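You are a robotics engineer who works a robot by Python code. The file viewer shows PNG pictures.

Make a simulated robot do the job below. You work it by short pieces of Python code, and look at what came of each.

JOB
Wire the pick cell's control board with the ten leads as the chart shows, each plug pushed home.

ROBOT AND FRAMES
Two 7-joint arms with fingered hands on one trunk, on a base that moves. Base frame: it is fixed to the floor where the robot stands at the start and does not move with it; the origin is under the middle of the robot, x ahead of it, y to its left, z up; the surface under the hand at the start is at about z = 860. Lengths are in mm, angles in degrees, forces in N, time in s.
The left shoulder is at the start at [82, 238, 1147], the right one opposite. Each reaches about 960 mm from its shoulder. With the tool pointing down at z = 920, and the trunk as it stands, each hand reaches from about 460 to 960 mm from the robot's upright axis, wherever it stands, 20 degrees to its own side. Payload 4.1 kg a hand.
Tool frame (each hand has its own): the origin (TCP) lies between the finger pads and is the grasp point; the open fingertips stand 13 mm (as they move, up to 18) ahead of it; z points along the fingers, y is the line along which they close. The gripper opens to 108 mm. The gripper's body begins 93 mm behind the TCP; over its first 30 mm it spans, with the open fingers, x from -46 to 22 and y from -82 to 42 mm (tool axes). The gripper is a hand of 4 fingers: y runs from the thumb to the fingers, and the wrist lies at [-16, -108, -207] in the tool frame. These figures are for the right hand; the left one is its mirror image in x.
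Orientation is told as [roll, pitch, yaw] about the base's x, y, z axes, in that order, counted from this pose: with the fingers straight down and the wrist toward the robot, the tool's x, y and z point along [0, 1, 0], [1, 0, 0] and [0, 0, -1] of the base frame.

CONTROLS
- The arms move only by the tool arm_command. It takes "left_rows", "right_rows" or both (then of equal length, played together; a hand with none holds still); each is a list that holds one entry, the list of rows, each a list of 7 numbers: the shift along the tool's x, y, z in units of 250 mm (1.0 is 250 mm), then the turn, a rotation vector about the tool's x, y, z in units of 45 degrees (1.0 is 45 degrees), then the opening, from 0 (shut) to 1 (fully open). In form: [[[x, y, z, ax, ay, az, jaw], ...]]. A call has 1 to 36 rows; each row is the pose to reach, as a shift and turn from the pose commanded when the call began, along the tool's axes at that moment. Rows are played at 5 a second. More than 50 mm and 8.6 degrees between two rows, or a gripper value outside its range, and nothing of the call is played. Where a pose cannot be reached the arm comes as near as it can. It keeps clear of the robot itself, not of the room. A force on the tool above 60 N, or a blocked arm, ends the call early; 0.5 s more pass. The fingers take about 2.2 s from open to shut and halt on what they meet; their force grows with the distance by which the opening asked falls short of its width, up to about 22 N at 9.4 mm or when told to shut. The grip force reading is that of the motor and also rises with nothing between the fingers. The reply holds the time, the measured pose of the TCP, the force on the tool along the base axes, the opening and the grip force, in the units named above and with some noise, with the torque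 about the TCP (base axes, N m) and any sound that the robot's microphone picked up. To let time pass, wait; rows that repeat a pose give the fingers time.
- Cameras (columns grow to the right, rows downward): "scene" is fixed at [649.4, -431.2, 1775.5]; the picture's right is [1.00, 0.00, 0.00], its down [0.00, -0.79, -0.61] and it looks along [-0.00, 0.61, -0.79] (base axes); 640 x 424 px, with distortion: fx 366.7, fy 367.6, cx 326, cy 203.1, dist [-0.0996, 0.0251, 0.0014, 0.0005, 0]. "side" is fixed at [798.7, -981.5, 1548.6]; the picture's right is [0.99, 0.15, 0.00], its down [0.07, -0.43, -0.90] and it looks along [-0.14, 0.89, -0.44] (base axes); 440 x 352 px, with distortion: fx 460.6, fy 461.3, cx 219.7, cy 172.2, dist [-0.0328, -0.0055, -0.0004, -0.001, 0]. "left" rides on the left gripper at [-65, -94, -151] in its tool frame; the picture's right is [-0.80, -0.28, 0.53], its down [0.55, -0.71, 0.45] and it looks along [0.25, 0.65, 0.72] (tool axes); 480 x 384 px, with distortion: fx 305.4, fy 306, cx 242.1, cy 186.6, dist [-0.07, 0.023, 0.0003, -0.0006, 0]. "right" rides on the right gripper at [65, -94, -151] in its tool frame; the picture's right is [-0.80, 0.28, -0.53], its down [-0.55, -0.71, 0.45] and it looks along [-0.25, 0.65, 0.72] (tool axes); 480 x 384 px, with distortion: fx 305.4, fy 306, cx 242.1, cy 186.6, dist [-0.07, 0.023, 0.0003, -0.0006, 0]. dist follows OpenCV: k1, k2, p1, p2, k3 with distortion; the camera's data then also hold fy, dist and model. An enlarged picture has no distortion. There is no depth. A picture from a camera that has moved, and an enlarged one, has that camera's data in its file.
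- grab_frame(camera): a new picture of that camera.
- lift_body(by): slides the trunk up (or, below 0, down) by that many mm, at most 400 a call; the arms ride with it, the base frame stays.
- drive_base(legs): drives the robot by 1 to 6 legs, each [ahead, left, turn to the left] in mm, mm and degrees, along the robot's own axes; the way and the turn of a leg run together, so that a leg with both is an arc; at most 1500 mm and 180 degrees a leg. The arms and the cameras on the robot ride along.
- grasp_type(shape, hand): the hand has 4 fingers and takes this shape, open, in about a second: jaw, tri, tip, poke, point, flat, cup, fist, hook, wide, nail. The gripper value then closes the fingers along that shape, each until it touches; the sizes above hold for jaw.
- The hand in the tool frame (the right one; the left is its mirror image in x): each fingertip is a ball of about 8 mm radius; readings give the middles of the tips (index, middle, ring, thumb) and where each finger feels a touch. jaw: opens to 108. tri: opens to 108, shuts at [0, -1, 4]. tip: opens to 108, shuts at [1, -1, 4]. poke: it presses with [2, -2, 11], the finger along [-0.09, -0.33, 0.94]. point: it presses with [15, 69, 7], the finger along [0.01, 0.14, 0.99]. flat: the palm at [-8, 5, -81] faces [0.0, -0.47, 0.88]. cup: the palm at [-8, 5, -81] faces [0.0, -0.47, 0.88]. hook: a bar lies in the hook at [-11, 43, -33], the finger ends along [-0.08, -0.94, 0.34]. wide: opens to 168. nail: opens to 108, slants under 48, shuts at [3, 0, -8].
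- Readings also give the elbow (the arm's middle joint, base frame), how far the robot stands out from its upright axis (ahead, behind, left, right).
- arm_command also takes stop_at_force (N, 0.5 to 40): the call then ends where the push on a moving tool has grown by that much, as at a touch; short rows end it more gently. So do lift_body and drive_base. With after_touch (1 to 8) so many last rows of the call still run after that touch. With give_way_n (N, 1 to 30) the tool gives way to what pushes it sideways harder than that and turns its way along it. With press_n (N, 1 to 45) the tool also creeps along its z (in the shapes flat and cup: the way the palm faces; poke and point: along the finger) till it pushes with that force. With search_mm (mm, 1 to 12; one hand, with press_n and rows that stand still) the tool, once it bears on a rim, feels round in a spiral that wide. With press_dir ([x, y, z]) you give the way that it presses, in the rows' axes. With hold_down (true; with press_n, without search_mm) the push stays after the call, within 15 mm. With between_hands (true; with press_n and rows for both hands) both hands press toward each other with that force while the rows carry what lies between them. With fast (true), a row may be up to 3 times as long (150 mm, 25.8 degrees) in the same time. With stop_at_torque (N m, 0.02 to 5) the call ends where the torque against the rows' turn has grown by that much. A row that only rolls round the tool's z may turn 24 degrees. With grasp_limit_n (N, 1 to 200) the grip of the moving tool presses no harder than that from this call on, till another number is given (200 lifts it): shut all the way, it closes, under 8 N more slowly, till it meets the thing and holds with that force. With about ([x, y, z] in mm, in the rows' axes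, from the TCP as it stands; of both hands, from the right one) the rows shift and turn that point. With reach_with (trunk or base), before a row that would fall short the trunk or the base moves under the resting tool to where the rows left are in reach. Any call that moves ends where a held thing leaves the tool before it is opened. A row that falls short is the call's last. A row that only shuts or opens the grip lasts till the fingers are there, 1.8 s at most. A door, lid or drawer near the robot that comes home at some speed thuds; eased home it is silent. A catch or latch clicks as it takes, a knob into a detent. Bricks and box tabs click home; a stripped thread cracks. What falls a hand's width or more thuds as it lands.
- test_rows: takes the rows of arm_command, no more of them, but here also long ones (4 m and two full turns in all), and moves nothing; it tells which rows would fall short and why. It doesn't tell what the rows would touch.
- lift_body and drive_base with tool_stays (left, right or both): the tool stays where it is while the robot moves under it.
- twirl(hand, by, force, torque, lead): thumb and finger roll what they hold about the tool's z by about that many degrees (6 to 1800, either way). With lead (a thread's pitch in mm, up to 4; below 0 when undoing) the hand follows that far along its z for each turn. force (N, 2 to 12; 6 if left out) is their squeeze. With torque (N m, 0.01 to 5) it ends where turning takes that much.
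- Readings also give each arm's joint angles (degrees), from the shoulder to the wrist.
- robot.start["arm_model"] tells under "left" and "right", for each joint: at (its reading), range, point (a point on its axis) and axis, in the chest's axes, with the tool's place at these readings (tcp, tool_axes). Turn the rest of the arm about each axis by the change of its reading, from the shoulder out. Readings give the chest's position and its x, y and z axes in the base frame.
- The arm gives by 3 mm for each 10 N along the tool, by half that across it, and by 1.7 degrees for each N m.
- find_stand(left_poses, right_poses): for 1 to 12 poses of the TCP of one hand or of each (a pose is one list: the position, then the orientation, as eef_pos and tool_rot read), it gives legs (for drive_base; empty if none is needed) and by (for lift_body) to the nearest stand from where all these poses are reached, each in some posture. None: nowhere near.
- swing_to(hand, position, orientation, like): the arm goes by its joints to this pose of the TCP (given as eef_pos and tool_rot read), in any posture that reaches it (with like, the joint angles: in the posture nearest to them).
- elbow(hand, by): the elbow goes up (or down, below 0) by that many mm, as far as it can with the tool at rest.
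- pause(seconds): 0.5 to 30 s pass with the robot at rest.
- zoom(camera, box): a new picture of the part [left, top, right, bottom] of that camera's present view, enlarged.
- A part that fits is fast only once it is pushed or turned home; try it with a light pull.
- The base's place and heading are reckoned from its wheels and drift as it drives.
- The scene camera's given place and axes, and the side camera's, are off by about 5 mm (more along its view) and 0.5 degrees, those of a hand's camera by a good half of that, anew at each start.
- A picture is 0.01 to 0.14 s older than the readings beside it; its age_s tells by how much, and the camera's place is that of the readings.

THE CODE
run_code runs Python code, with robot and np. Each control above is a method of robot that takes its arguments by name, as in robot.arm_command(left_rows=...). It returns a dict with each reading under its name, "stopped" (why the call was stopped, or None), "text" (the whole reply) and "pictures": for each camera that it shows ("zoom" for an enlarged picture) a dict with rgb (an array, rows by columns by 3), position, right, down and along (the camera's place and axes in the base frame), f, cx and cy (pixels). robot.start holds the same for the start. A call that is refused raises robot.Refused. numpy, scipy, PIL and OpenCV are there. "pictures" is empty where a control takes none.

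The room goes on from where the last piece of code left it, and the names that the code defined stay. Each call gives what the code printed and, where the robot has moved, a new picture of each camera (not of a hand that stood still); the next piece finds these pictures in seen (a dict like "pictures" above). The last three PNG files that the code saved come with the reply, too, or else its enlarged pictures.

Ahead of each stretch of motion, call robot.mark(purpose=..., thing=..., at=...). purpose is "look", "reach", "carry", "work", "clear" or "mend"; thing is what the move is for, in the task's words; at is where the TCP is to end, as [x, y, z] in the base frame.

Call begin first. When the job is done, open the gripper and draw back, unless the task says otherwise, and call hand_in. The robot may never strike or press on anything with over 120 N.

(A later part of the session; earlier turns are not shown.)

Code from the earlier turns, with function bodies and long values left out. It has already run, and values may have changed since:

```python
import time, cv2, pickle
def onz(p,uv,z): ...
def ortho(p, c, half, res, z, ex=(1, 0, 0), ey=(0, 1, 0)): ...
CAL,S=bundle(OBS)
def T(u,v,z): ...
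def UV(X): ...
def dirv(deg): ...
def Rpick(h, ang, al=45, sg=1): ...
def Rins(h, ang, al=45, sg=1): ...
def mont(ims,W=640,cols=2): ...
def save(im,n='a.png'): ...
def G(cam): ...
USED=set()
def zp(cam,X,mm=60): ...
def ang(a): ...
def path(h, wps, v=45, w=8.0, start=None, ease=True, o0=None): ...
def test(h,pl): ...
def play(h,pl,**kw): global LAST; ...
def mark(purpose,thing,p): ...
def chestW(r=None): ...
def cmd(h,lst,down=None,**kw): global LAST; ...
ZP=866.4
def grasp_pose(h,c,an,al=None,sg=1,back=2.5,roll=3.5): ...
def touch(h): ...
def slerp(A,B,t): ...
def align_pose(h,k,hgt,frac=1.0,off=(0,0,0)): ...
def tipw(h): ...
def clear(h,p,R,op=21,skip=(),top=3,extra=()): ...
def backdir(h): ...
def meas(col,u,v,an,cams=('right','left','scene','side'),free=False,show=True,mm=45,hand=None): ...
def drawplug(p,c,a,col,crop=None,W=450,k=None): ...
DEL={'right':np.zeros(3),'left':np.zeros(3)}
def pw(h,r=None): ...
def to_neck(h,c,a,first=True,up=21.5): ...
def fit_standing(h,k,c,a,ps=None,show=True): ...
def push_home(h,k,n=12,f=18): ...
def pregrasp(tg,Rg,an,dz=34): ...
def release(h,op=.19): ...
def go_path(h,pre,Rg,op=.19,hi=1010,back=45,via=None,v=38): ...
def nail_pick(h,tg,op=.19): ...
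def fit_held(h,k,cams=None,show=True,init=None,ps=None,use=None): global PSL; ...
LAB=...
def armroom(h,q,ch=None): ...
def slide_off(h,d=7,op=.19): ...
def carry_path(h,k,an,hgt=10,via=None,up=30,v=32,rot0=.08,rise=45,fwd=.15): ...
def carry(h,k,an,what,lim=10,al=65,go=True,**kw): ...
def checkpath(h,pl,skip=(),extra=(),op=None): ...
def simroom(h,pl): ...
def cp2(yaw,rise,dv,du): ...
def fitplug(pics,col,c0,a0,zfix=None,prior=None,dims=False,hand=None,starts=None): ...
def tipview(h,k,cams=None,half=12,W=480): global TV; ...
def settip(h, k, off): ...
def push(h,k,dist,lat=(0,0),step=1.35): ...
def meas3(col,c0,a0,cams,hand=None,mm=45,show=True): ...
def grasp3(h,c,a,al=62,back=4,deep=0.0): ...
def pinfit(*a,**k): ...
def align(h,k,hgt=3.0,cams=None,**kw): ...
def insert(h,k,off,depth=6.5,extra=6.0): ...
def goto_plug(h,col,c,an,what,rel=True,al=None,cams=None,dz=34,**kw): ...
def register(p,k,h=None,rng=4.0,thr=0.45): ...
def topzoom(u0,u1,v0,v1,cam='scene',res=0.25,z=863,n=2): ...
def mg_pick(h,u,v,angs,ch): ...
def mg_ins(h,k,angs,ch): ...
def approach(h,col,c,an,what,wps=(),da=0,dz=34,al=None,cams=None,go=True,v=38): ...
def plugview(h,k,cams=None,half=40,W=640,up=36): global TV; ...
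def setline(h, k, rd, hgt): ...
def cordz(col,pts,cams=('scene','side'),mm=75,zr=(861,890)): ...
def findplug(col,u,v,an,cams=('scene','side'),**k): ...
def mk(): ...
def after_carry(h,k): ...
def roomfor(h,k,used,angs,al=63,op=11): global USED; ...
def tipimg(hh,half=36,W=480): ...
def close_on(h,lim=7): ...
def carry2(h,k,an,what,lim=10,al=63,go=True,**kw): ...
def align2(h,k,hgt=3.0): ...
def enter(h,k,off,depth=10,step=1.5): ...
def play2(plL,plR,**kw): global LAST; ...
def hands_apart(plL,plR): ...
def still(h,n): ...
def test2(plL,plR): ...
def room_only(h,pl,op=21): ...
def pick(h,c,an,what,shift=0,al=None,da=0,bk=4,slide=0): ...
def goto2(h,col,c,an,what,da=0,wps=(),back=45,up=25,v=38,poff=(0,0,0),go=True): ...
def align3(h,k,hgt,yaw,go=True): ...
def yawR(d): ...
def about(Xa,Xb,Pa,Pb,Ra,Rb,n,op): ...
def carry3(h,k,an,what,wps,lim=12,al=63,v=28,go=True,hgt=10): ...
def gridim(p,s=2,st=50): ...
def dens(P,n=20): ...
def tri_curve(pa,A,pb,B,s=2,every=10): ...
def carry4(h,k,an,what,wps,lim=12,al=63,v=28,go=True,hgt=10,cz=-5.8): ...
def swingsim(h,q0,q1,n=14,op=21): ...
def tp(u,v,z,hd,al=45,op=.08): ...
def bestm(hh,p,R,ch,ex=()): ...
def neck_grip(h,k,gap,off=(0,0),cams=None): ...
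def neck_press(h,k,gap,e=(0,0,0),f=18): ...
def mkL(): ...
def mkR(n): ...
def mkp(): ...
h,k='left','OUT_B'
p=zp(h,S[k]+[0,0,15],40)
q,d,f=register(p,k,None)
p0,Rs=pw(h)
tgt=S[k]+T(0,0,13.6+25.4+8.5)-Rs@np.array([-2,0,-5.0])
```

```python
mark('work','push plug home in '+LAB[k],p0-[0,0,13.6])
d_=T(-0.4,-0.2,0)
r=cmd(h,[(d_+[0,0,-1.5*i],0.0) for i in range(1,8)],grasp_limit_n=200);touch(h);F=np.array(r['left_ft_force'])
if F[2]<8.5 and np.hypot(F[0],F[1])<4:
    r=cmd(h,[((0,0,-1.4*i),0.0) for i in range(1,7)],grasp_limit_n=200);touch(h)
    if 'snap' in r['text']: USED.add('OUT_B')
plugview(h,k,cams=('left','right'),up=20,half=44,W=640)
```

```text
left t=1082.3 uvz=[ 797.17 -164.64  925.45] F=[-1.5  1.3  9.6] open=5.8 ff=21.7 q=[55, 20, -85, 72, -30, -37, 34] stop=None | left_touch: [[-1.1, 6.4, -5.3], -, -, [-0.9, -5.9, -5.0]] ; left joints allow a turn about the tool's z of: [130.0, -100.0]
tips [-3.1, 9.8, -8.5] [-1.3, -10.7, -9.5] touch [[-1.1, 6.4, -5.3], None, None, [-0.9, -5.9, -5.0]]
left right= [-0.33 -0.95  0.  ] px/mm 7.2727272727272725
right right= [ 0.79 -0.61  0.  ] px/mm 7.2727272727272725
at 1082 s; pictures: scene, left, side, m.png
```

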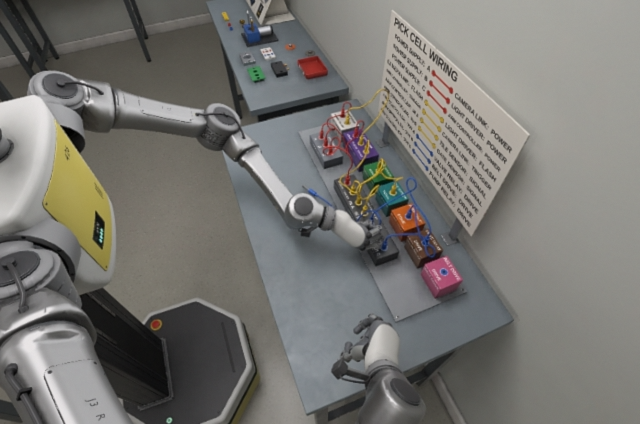

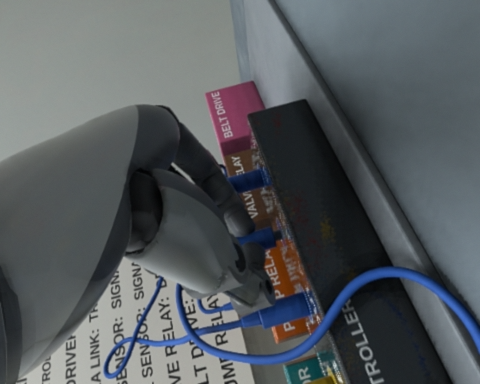

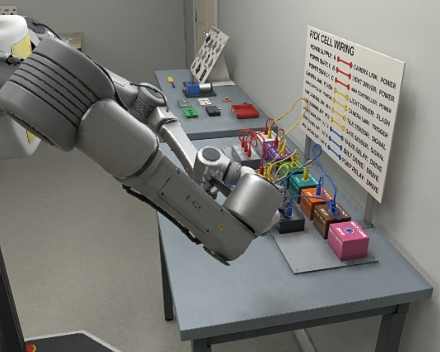

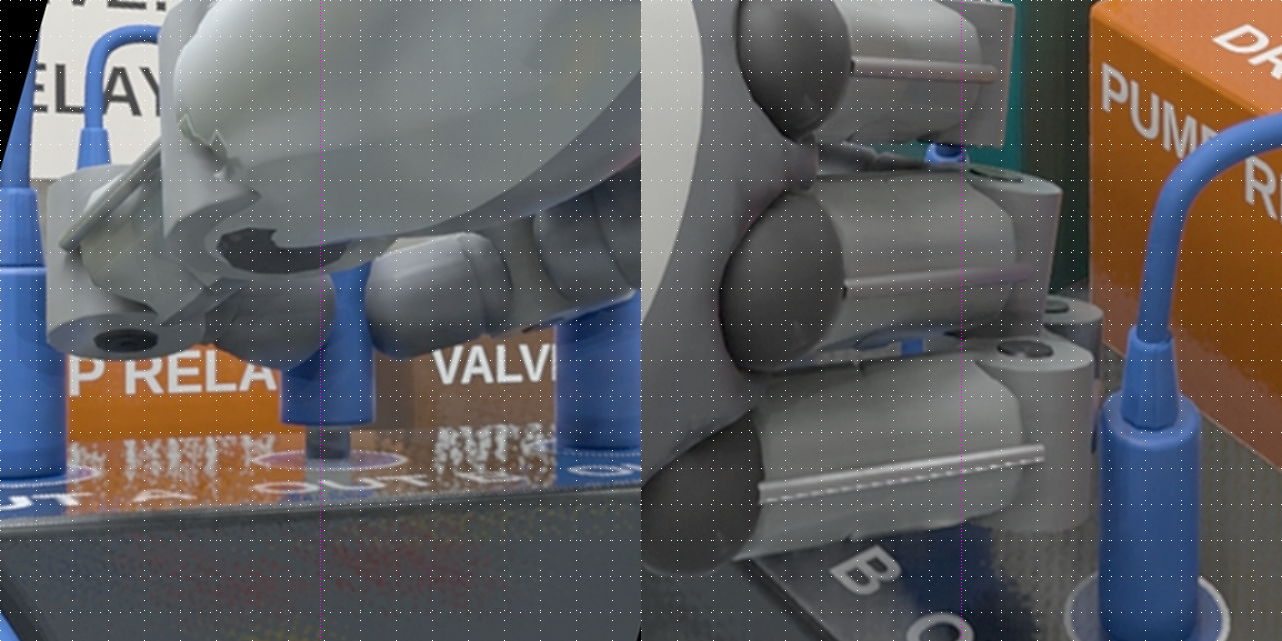

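```python
r=cmd(h,[(T(0.1,0,-1.3*i),0.0) for i in range(1,7)],grasp_limit_n=200);touch(h)
if 'snap' in r['text']: USED.add('OUT_B')
plugview(h,k,cams=('left','right'),up=20,half=44,W=640)
```

```text
left t=1084.0 uvz=[ 796.44 -164.9   919.45] F=[-2.   2.5 15. ] open=6.3 ff=21.9 q=[54, 19, -85, 71, -31, -36, 35] stop=None | left_touch: [[-2.4, 6.0, -4.7], -, -, [-2.2, -6.6, -5.5]] ; left joints allow a turn about the tool's z of: [130.0, -90.0] ; heard: snap
tips [-3.1, 9.8, -8.5] [-1.3, -10.7, -9.5] touch [[-2.4, 6.0, -4.7], None, None, [-2.2, -6.6, -5.5]]
left right= [-0.34 -0.94  0.  ] px/mm 7.2727272727272725
right right= [ 0.79 -0.61  0.  ] px/mm 7.2727272727272725
at 1084 s; pictures: scene, left, side, m.png
```

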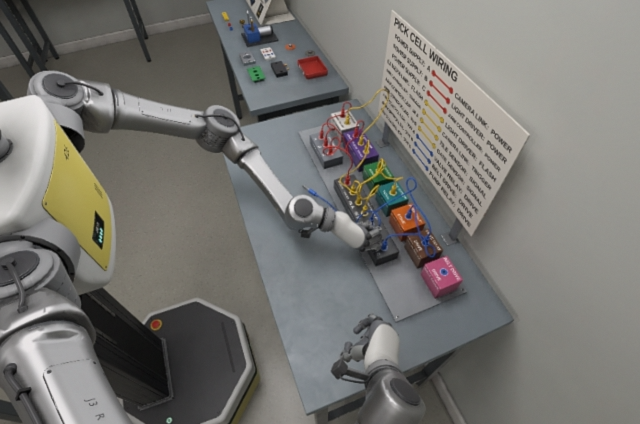

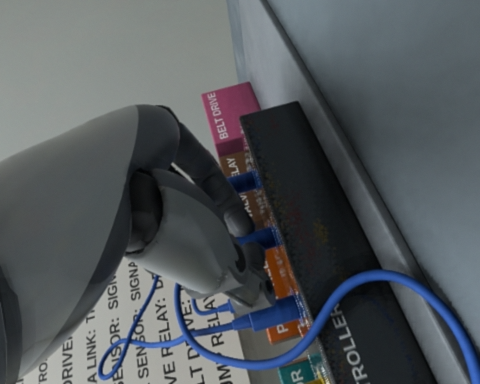

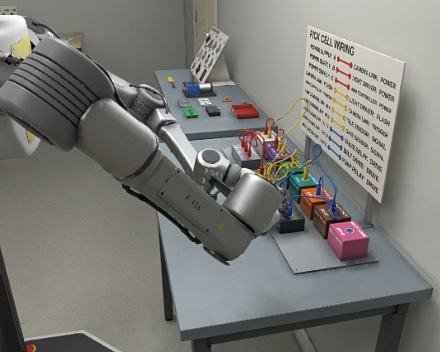

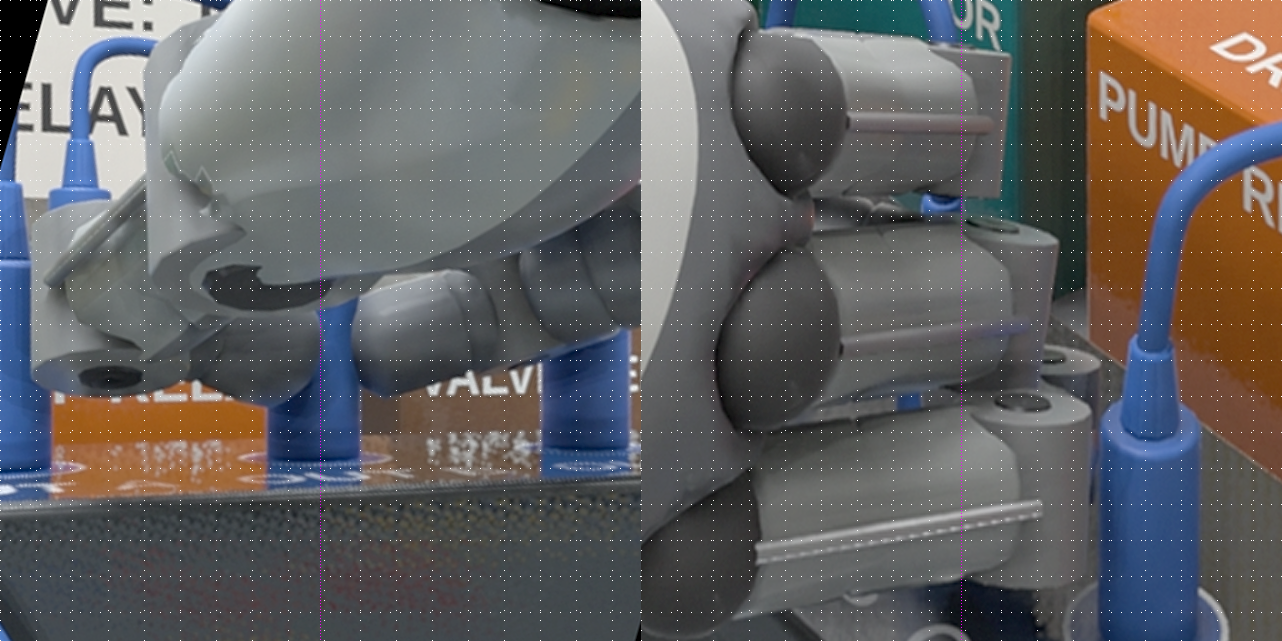

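```python
g=G('scene');c0=onz(g,(313,193),ZP);print(UV(c0))
cB,aB=meas('B',*UV(c0)[:2],110,cams=('scene',),show=False)
ims=[drawplug(zp('scene',cB,45),cB,dirv(aB),'B'),zp('scene',T(730,-50,900),140)['rgb'],zp('right',T(730,-50,900),160)['rgb']]
save(mont(ims,620,3),'m.png')
for da in (-10,-5,0):
    tg,Rg=grasp_pose('right',cB,aB+da,al=63,roll=1.0,back=4);print(da,clear('right',tg,Rg,top=3),round(bestm('right',tg,Rg,chestW())[0]))
p0,Rs=pw('left')
for o in (13,15,17): print(o,[clear('left',p0+backdir('left')*b+[0,0,b*.3],Rs,op=o,top=2) for b in (0,5,10,20)])
```

```text
[690.31  76.19 866.4 ]
plug [689.47  79.77 866.4 ] ang 118.8 az -0.00 {'scene': '45/52'}
-10 [(4.8, 'table', 'th1'), (7.6, 'plate', 'ring1'), (9.7, 'AC', 'ring0')] 39
-5 [(4.8, 'table', 'th1'), (5.5, 'AC', 'ring0'), (6.6, 'plate', 'ring1')] 40
0 [(1.9, 'AC', 'ring0'), (4.8, 'table', 'th1'), (6.2, 'plate', 'ring1')] 40
13 [[(-0.5, 'OUT_B', 'th0'), (0.8, 'OUT_C', 'idx1')], [(1.8, 'OUT_B', 'th0'), (4.2, 'OUT_C', 'idx1')], [(5.1, 'OUT_B', 'th0'), (8.2, 'OUT_C', 'idx1')], [(13.0, 'AC', 'th0'), (13.2, 'OUT_B', 'th0')]]
15 [[(0.1, 'OUT_C', 'idx1'), (0.4, 'OUT_B', 'th0')], [(2.6, 'OUT_B', 'th0'), (3.7, 'OUT_C', 'idx1')], [(5.8, 'OUT_B', 'th0'), (7.7, 'OUT_C', 'idx1')], [(13.0, 'AC', 'th0'), (13.8, 'OUT_B', 'th0')]]
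17 [[(-0.5, 'OUT_C', 'idx1'), (1.4, 'OUT_B', 'th0')], [(3.1, 'OUT_C', 'idx1'), (3.5, 'OUT_B', 'th0')], [(6.5, 'OUT_B', 'th0'), (7.3, 'OUT_C', 'idx1')], [(12.9, 'AC', 'th0'), (14.3, 'OUT_B', 'th0')]]
at 1084 s; pictures: m.png
```

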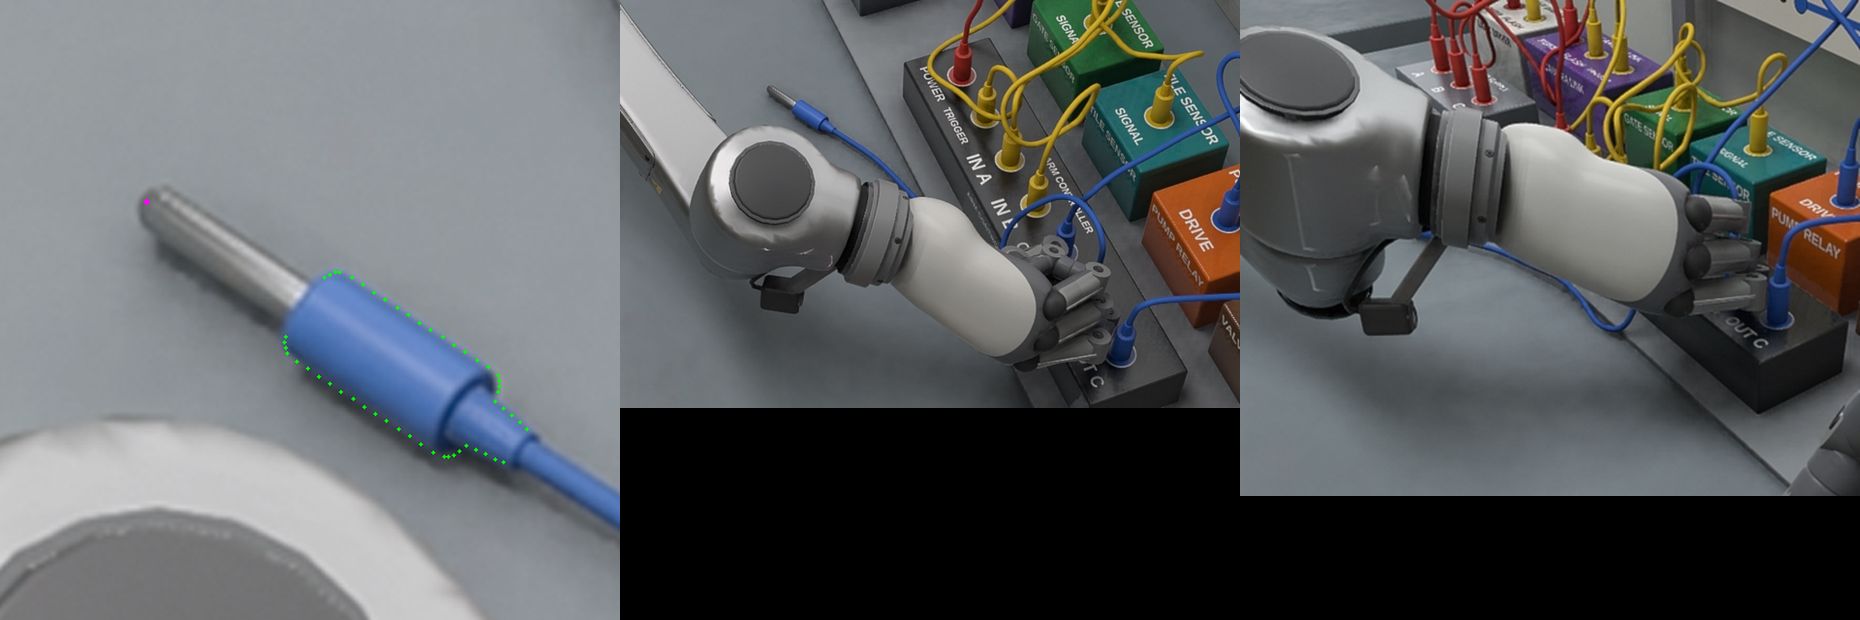

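```python
restL=T(560,400,1120);Rw=Rpick('left',-115,50)
tgR,RgR=grasp_pose('right',cB,aB-9,al=63,roll=1.0,back=4);preR=pregrasp(tgR,RgR,aB-9,34)+T(-5,2,0)
def mkL():
    p0,Rs=pw('left')
    return path('left',[(p0+backdir('left')*20+[0,0,5],Rs,.135),(p0+backdir('left')*55+[0,0,18],Rs,.16),(p0+backdir('left')*120+[0,0,80],slerp(Rs,Rw,.15),.22),(T(600,120,1100),slerp(Rs,Rw,.6),.3),(restL,Rw,.4)],v=36,w=8,o0=.13)
def mkR(n):
    p0,Rs=pw('right');return still('right',n)+path('right',[(T(640,-150,1000),slerp(Rs,RgR,.5),.19),(preR+[0,0,35]+T(-8,-20,0),slerp(Rs,RgR,.92),.19),(preR,RgR,.19)],v=38,w=6)
plL=mkL();plR=mkR(10);a1=room_only('left',plL[1:],op=15);a2=room_only('right',plR);ha=hands_apart(plL,plR);ok=test2(plL,plR);simroom('left',plL);simroom('right',plR);print(len(plL),len(plR))
if ok and a1 and a2 and ha>80:
    h='left';mark('clear','seated plug',pw(h)[0]+backdir(h)*55)
    r=cmd(h,[((0,0,3.5),0.0),((0,0,5.5),.08),((0,0,5.5),.13)],grasp_limit_n=200);DEL[h]=np.zeros(3)
    plL=mkL();play('left',plL[:4]);plL=plL[4:];plR=mkR(6)
    mark('reach','second plug of the far blue lead (OUT B - belt drive)',preR)
    r=play2(plL,plR)
    c2,an2=meas('B',*UV(cB)[:2],aB,cams=('right',),hand='right')
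```

```text
left rows 23 room ((26.9, 'AC', 'idx0'), 0)
right rows 26 room ((15.4, 'AC', 'mid1'), 25)
hands apart 166 3
['every row is in reach']
arm room ((91, 'table'), 0, 42, 0) least margin 7 end q [ 36  97 -45  90 152 -61 -27]
arm room ((145, 'AC'), 25, 34, 0) least margin 21 end q [  79   22 -113   81   18  -20  127]
24 26
left t=1085.7 uvz=[ 797.12 -164.51  919.05] F=[-4.8  0.9  0.7] open=13.4 ff=0.0 q=[54, 19, -85, 71, -31, -36, 34] stop=None | left_touch: [[0.3, 37.6, -16.0], -, -, -] ; left joints allow a turn about the tool's z of: [130.0, -90.0]
left t=1087.0 uvz=[ 694.23 -186.31  984.6 ] F=[-0.3  0.1 -0.6] open=23.0 ff=0.0 q=[56, 23, -84, 100, -13, -60, 27] stop=None | left joints allow a turn about the tool's z of: [170.0, -100.0]
left t=1092.5 uvz=[ 559.24  399.78 1113.1 ] F=[ 0.7 -1.1 -1.1] open=42.0 ff=0.1 q=[34, 98, -45, 92, 153, -59, -28] stop=None | left joints allow a turn about the tool's z of: [70.0, -190.0] ; right joints allow a turn about the tool's z of: [110.0, -80.0]
right t=1092.5 uvz=[693.45  57.43 894.8 ] F=[-0.3 -0.5  0.8] open=19.9 ff=0.0 q=[78, 23, -112, 82, 17, -20, 127] stop=None | left joints allow a turn about the tool's z of: [70.0, -190.0] ; right joints allow a turn about the tool's z of: [110.0, -80.0]
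plug [687.61  80.35 866.4 ] ang 118.7 az -0.00 {'right': '42/42'}
at 1093 s; pictures: scene, right, left, side, m.png
```

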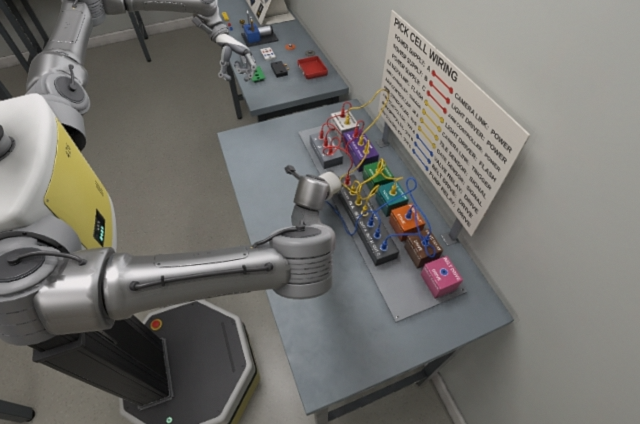

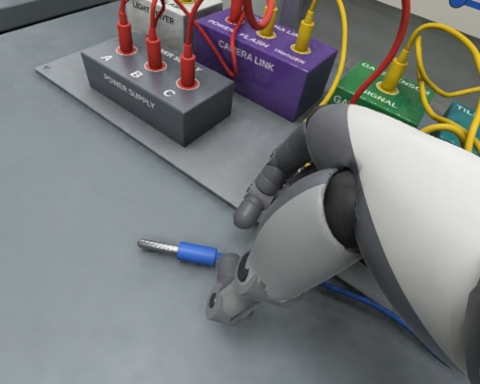

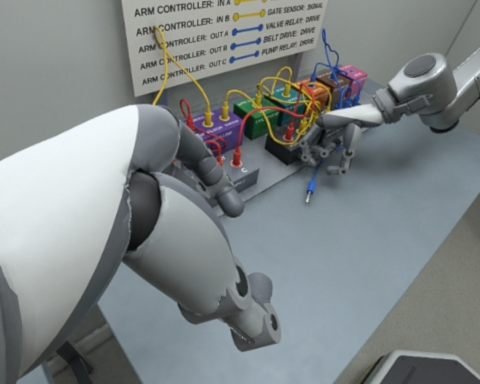

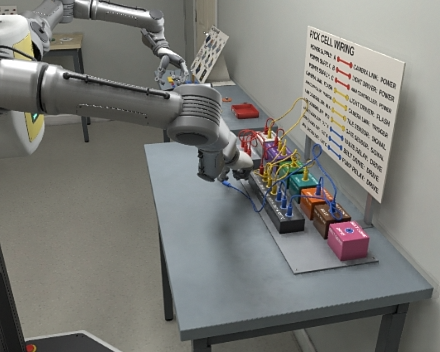

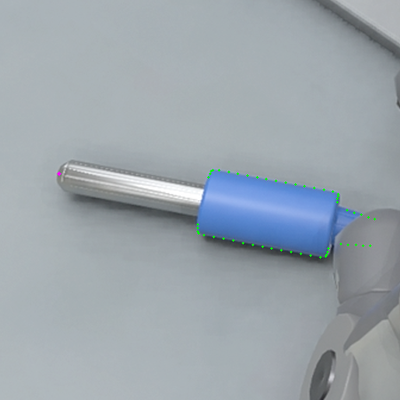

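```python
ok=pick('right',c2,an2,'second plug of the far blue lead (OUT B - belt drive)',al=63,da=-7,bk=3.5);print(ok)
if ok:
    carry3('right','BELT',0,'second plug of the far blue lead',[(682,65,930,.12),(690,-90,1040,.55),(770,-280,1070,.9),(875,-342,1040,1.0),(903,-342,1005,1.0)],al=63,hgt=11,v=32)
```

```text
room [(4.8, 'table', 'th1'), (7.5, 'plate', 'ring1'), (8.8, 'AC', 'ring0')]
path room (7.8, 'table', 'th1')
right t=1093.8 uvz=[690.5   77.94 865.2 ] F=[-1.2  0.3 -0.1] open=19.9 ff=0.0 q=[76, 19, -112, 76, 18, -18, 125] stop=None | right joints allow a turn about the tool's z of: [100.0, -70.0]
err [-1.81  1.36 -2.19]
right t=1094.7 uvz=[689.2  79.3 861.4] F=[0.2 1.4 3.3] open=20.8 ff=0.0 q=[75, 18, -112, 76, 17, -18, 124] stop=None | left_mean force: [-0.09, 0.11, 0.22] ; right_mean force: [0.42, 0.79, 2.35] ; right_touch: [[-2.9, 13.0, -1.3], -, -, [-5.2, -13.4, -0.5]] ; right joints allow a turn about the tool's z of: [100.0, -70.0]
tips [1.5, 17.0, -8.4] [0.7, -18.4, -9.6] touch [[-2.9, 13.0, -1.3], None, None, [-5.2, -13.4, -0.5]]
err [-0.51  0.    1.61]
right t=1096.0 uvz=[689.81  78.64 859.9 ] F=[0.9 1.1 0.9] open=10.8 ff=3.0 q=[75, 18, -112, 76, 17, -18, 124] stop=None | left_mean force: [-0.15, -0.12, -0.02] ; right_mean force: [0.46, -0.03, 2.82] ; right_touch: [[1.1, 6.7, -7.2], -, -, [-0.3, -6.3, -6.6]] ; right joints allow a turn about the tool's z of: [100.0, -70.0]
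tips [3.3, 12.0, -7.9] [2.1, -12.9, -9.3] touch [[1.1, 6.7, -7.2], None, None, [-0.3, -6.3, -6.6]]
True
rows 24 least room [((19.3, 'AC', 'mid1'), 0), ((38.8, 'AC', 'ring1'), 1)] | every row is in reach
arm room ((115, 'table'), 0, 35, 0) least margin 7 end q [  82   45 -121   51 -123  -31  162]
right t=1101.9 uvz=[ 905.98 -341.84  981.1 ] F=[ 0.   0.1 -0.3] open=6.1 ff=5.7 q=[82, 46, -122, 53, -121, -31, 160] stop=None | right_touch: [[2.1, 7.5, -5.8], -, -, [0.9, -5.1, -5.5]] ; right joints allow a turn about the tool's z of: [360.0, -50.0]
tips [3.2, 10.9, -7.0] [1.9, -12.0, -9.3] touch [[2.1, 7.5, -5.8], None, None, [0.9, -5.1, -5.5]]
reg [ 0.19 -0.07  0.34] 0.025980586449863903
tip expected [-0.55 -2.06 10.47]
right right= [ 0.51 -0.86  0.  ] px/mm 8.0
side right= [ 0.86 -0.51  0.  ] px/mm 8.0
at 1102 s; pictures: scene, right, side, m.png
```

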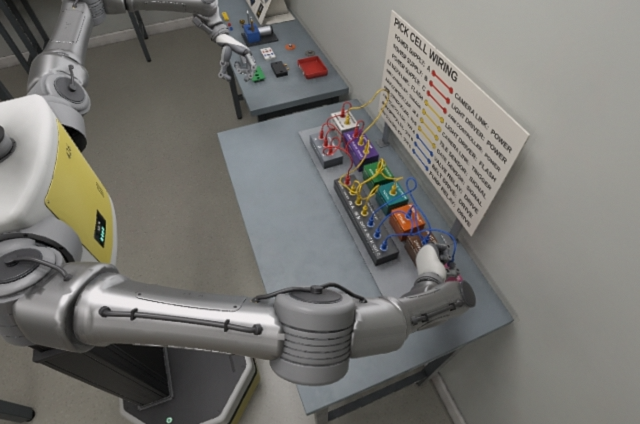

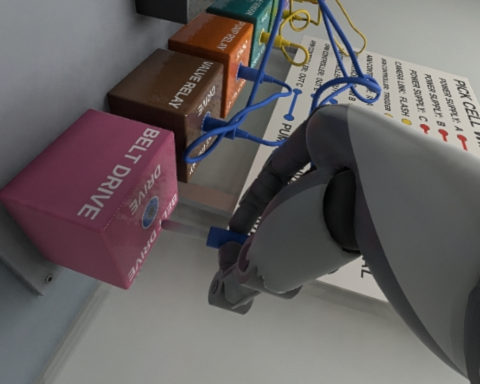

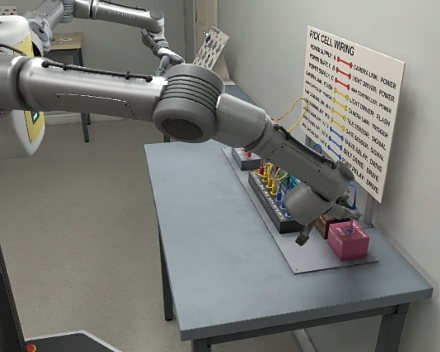

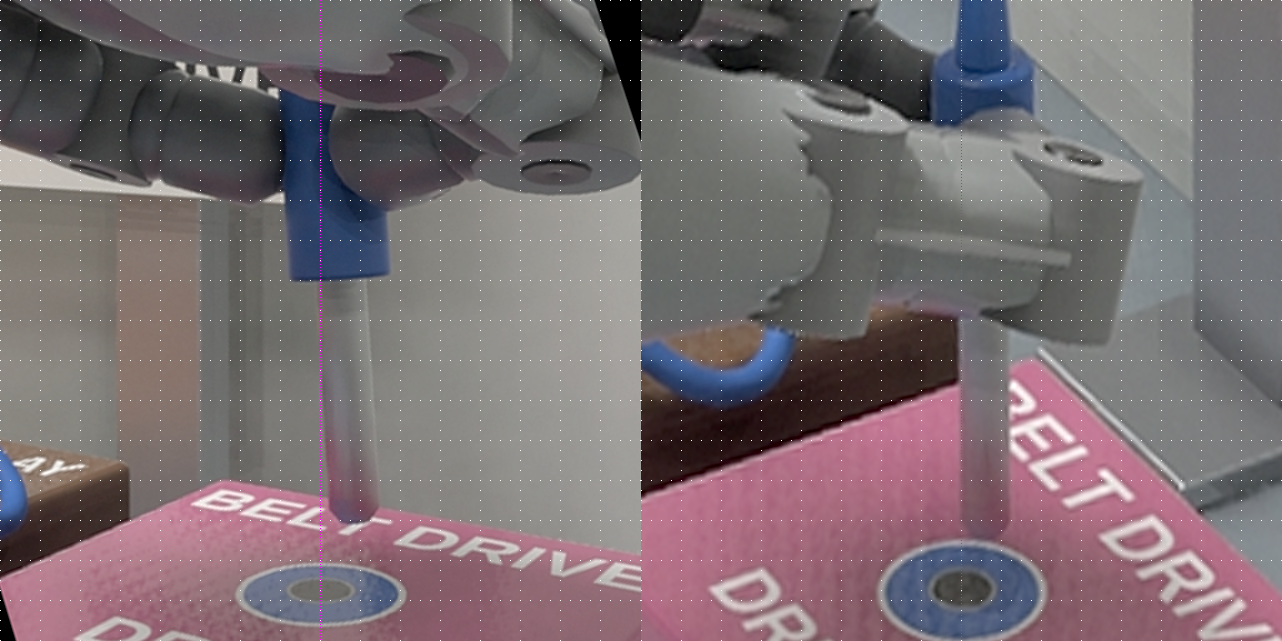

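```python
setline('right','BELT',{'right':(4.4,3.2),'side':(2.9,0.25)},9.5)
pa_,Ra_=align_pose('right','BELT',2.8);print(test('right',[(pa_,Ra_,0.),(pa_-[0,0,40],Ra_,0.)]).split('\n')[0])
align2('right','BELT',2.8)
```

```text
tip [ 0.49 -4.83  9.5 ] tilt [-2.99 -5.51] held [ 3.7   1.1  -0.67] [ 0.91 -0.1   0.4 ]
every row is in reach
room [(41.8, 'BELT', 'th0'), (62.2, 'VALVEn', 'idx1')]
right t=1103.0 uvz=[ 902.69 -338.97  974.64] F=[0.3 0.2 0. ] open=7.1 ff=4.9 q=[77, 47, -117, 51, -118, -36, 157] stop=None | right_touch: [[2.4, 6.1, -6.1], -, -, [0.6, -5.7, -7.5]] ; right joints allow a turn about the tool's z of: [360.0, -70.0]
tips [3.0, 10.5, -8.0] [1.9, -12.0, -9.3] touch [[2.4, 6.1, -6.1], None, None, [0.6, -5.7, -7.5]]
reg [-0.    0.15  0.31] 0.035196830113210696
tip expected [-0.94  2.79  2.44]
right right= [ 0.5  -0.86  0.  ] px/mm 8.0
side right= [ 0.86 -0.51  0.  ] px/mm 8.0
at 1103 s; pictures: scene, right, side, m.png
```

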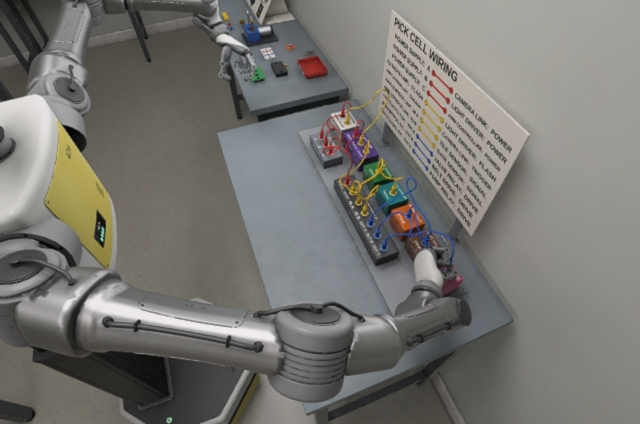

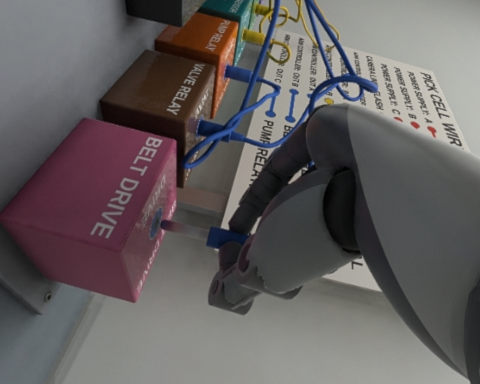

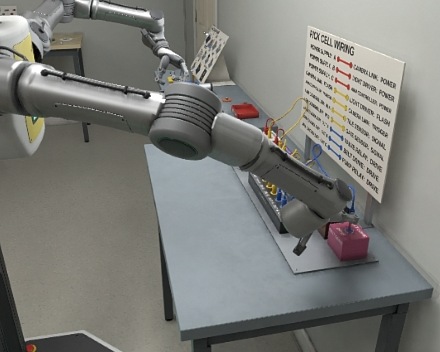

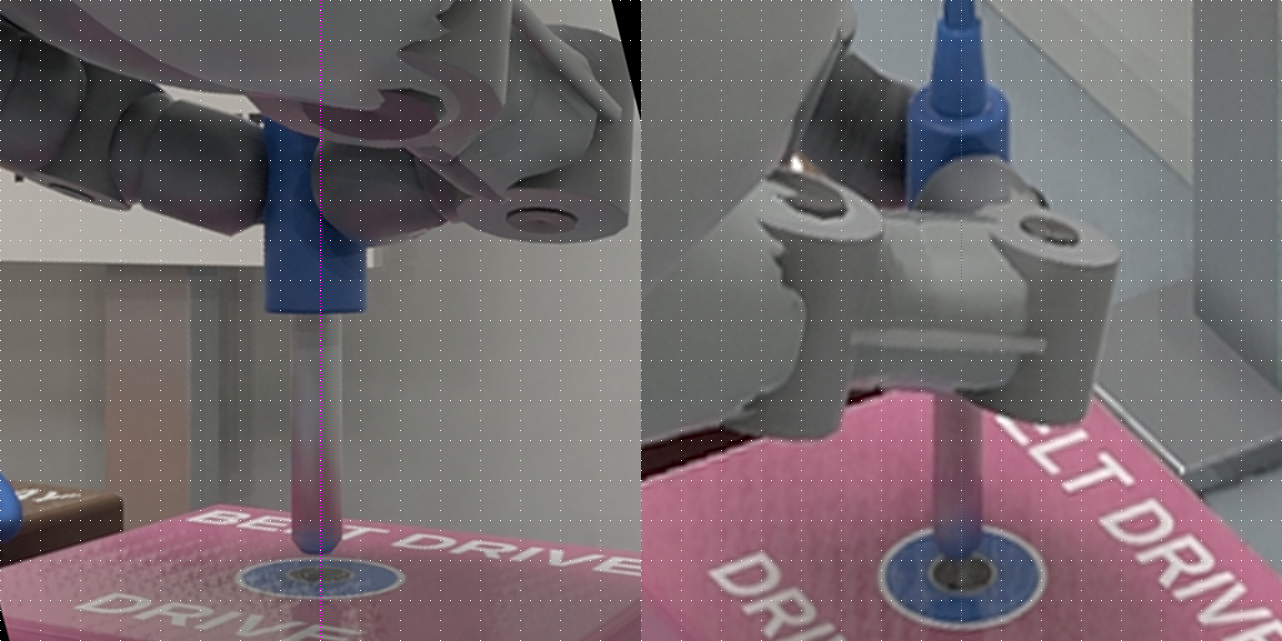

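```python
h,k='right','BELT';p0,Rs=pw(h);print(clear(h,p0-[0,0,35],Rs,op=11,top=4))
enter('right','BELT',(-0.54,0.27,2.7),depth=17,step=1.8)
```

```text
[(6.4, 'BELT', 'th0'), (50.7, 'VALVE', 'mid1'), (51.4, 'VALVEn', 'mid1'), (51.4, 'table', 'cam0')]
right t=1105.7 uvz=[ 903.61 -342.51  956.48] F=[-0.4  0.1  2.8] open=6.0 ff=12.1 q=[75, 45, -117, 47, -119, -37, 157] stop=None | right_touch: [[1.4, 5.5, -6.9], -, -, [1.5, -6.6, -4.8]] ; right joints allow a turn about the tool's z of: [360.0, -70.0]
tips [1.9, 10.3, -8.6] [2.1, -11.1, -8.7] touch [[1.4, 5.5, -6.9], None, None, [1.5, -6.6, -4.8]]
tip expected [  0.16  -0.96 -15.7 ]
right right= [ 0.51 -0.86  0.  ] px/mm 8.0
side right= [ 0.86 -0.51  0.  ] px/mm 8.0
at 1106 s; pictures: scene, right, side, m.png
```

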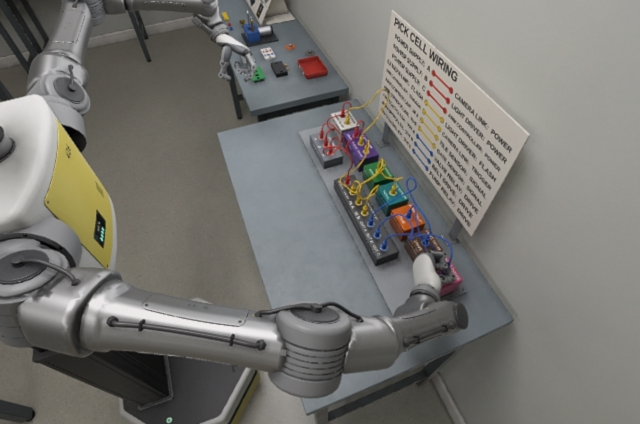

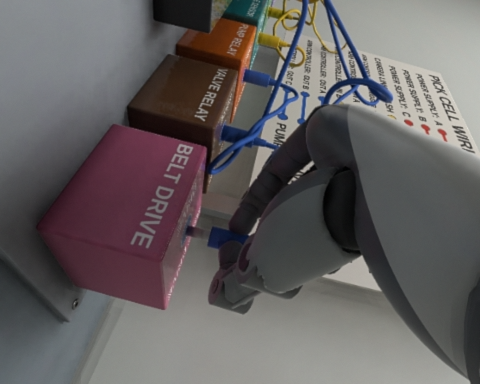

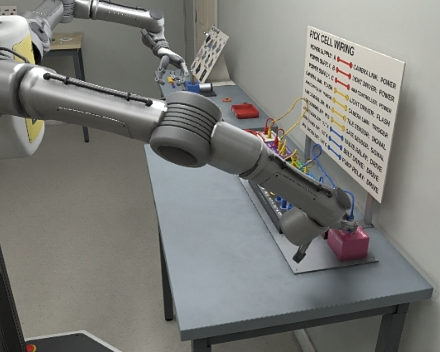

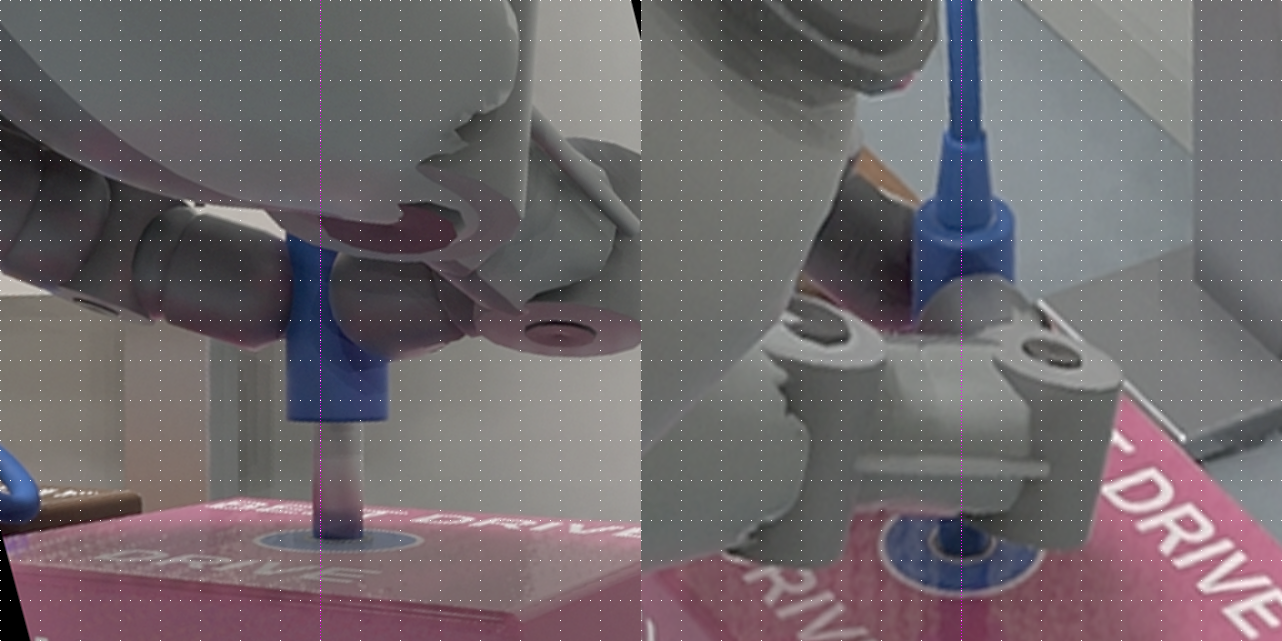

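```python
ok=push('right','BELT',21,lat=(0,0.2),step=1.5);print(ok)
if ok: USED.add('BELT')
```

```text
room [(7.3, 'BELT', 'th0'), (52.3, 'table', 'cam0'), (54.0, 'VALVE', 'mid1')]
right t=1109.3 uvz=[ 903.03 -343.46  941.58] F=[-0.2 -2.2 14.1] open=5.2 ff=21.8 q=[73, 43, -116, 44, -119, -39, 158] stop=None | right_touch: [[2.3, 6.8, -6.1], -, -, [3.8, -6.4, -3.9]] ; right joints allow a turn about the tool's z of: [360.0, -70.0] ; heard: snap
tips [1.9, 10.3, -8.6] [2.1, -11.1, -8.7] touch [[2.3, 6.8, -6.1], None, None, [3.8, -6.4, -3.9]]
right right= [ 0.51 -0.86  0.  ] up= [0.05 0.03 1.  ] px/mm 12.5
side right= [ 0.86 -0.51  0.  ] up= [0.27 0.45 0.85] px/mm 12.5
True
at 1109 s; pictures: scene, right, side, m.png
```

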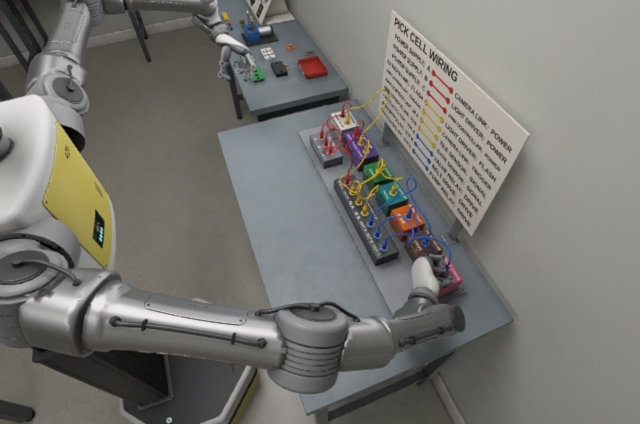

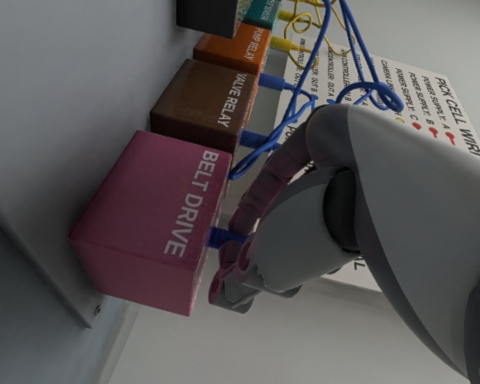

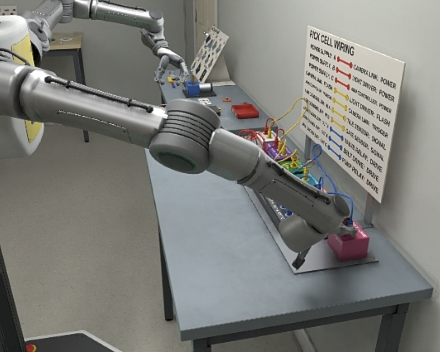

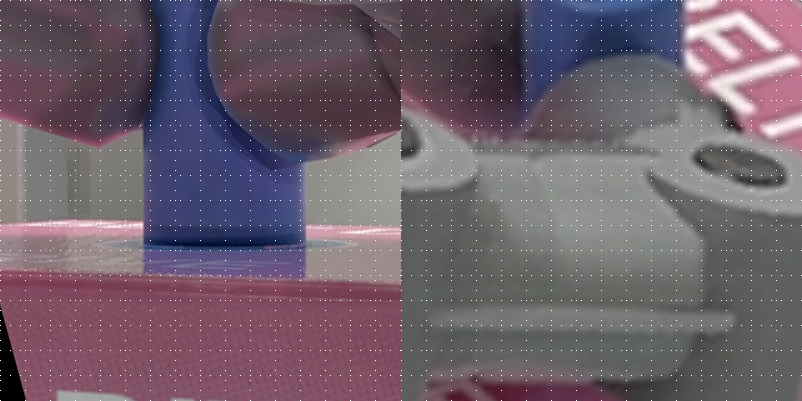

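```python
restR=T(640,-420,1010);Rr=Rins('right',-8,58)
def mkp():
    p0,Rs=pw(h)
    return path(h,[(p0+backdir(h)*45+[0,0,10],Rs,.22),(p0+backdir(h)*130+T(0,-25,45),slerp(Rs,Rr,.4),.35),(restR,Rr,.5)],v=34,w=6,o0=.19)
pl=mkp();ok=checkpath(h,pl[1:]);ar=simroom(h,pl)
if ok and ar>15:
    release(h);mark('clear','control board',restR);play(h,mkp())
    ks=list(S.keys());print(ks,len(USED))
    for nm_,cm in (('a.png','side'),('b.png','scene')):
        ims=[]
        for k_ in ks:
            p=zp(cm,S[k_]+[0,0,15],25);w_=S[k_]-p['position'];w_[2]=0;w_/=np.linalg.norm(w_);e1=np.cross(w_,[0,0,1.]);cc=S[k_]+[0,0,15]
            im=ortho(p,cc,30,60/280,cc[2],e1,np.array([0,0,1.]));im=(255*(im/255.)**.75).astype(np.uint8).copy()
            for z_ in (0,25.4):
                y=int(round(140-(z_-15)*280/60));im[y,:18]=(255,0,255);im[y,-18:]=(255,0,255)
            cv2.putText(im,k_,(4,18),cv2.FONT_HERSHEY_SIMPLEX,.6,(0,255,0),2);ims.append(im[:280,:280])
        save(mont(ims,280,5),nm_)
```

```text
rows 9 least room [((41.6, 'BELT', 'idx0'), 0), ((71.6, 'BELT', 'idx0'), 1)] | every row is in reach
arm room ((103, 'table'), 0, 18, 0) least margin 18 end q [  68   87 -109  108  -90  -20  106]
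right t=1111.7 uvz=[ 904.87 -341.17  939.68] F=[-0.3  1.   0.7] open=21.6 ff=0.0 q=[74, 43, -116, 44, -119, -38, 157] stop=None | right joints allow a turn about the tool's z of: [360.0, -70.0]
right t=1114.5 uvz=[ 636.96 -419.14 1010.8 ] F=[0.1 0.3 0.2] open=53.4 ff=0.1 q=[67, 88, -107, 109, -90, -20, 105] stop=None | right joints allow a turn about the tool's z of: [260.0, -230.0]
['PS_A', 'PS_B', 'PS_C', 'LD_P', 'LD_F', 'CL_P', 'CL_F', 'CL_T', 'GATE', 'TILE', 'PUMP', 'VALVE', 'BELT', 'AC_P', 'AC_T', 'IN_A', 'IN_B', 'OUT_A', 'OUT_B', 'OUT_C'] 20
at 1114 s; pictures: scene, right, side, a.png, b.png
```

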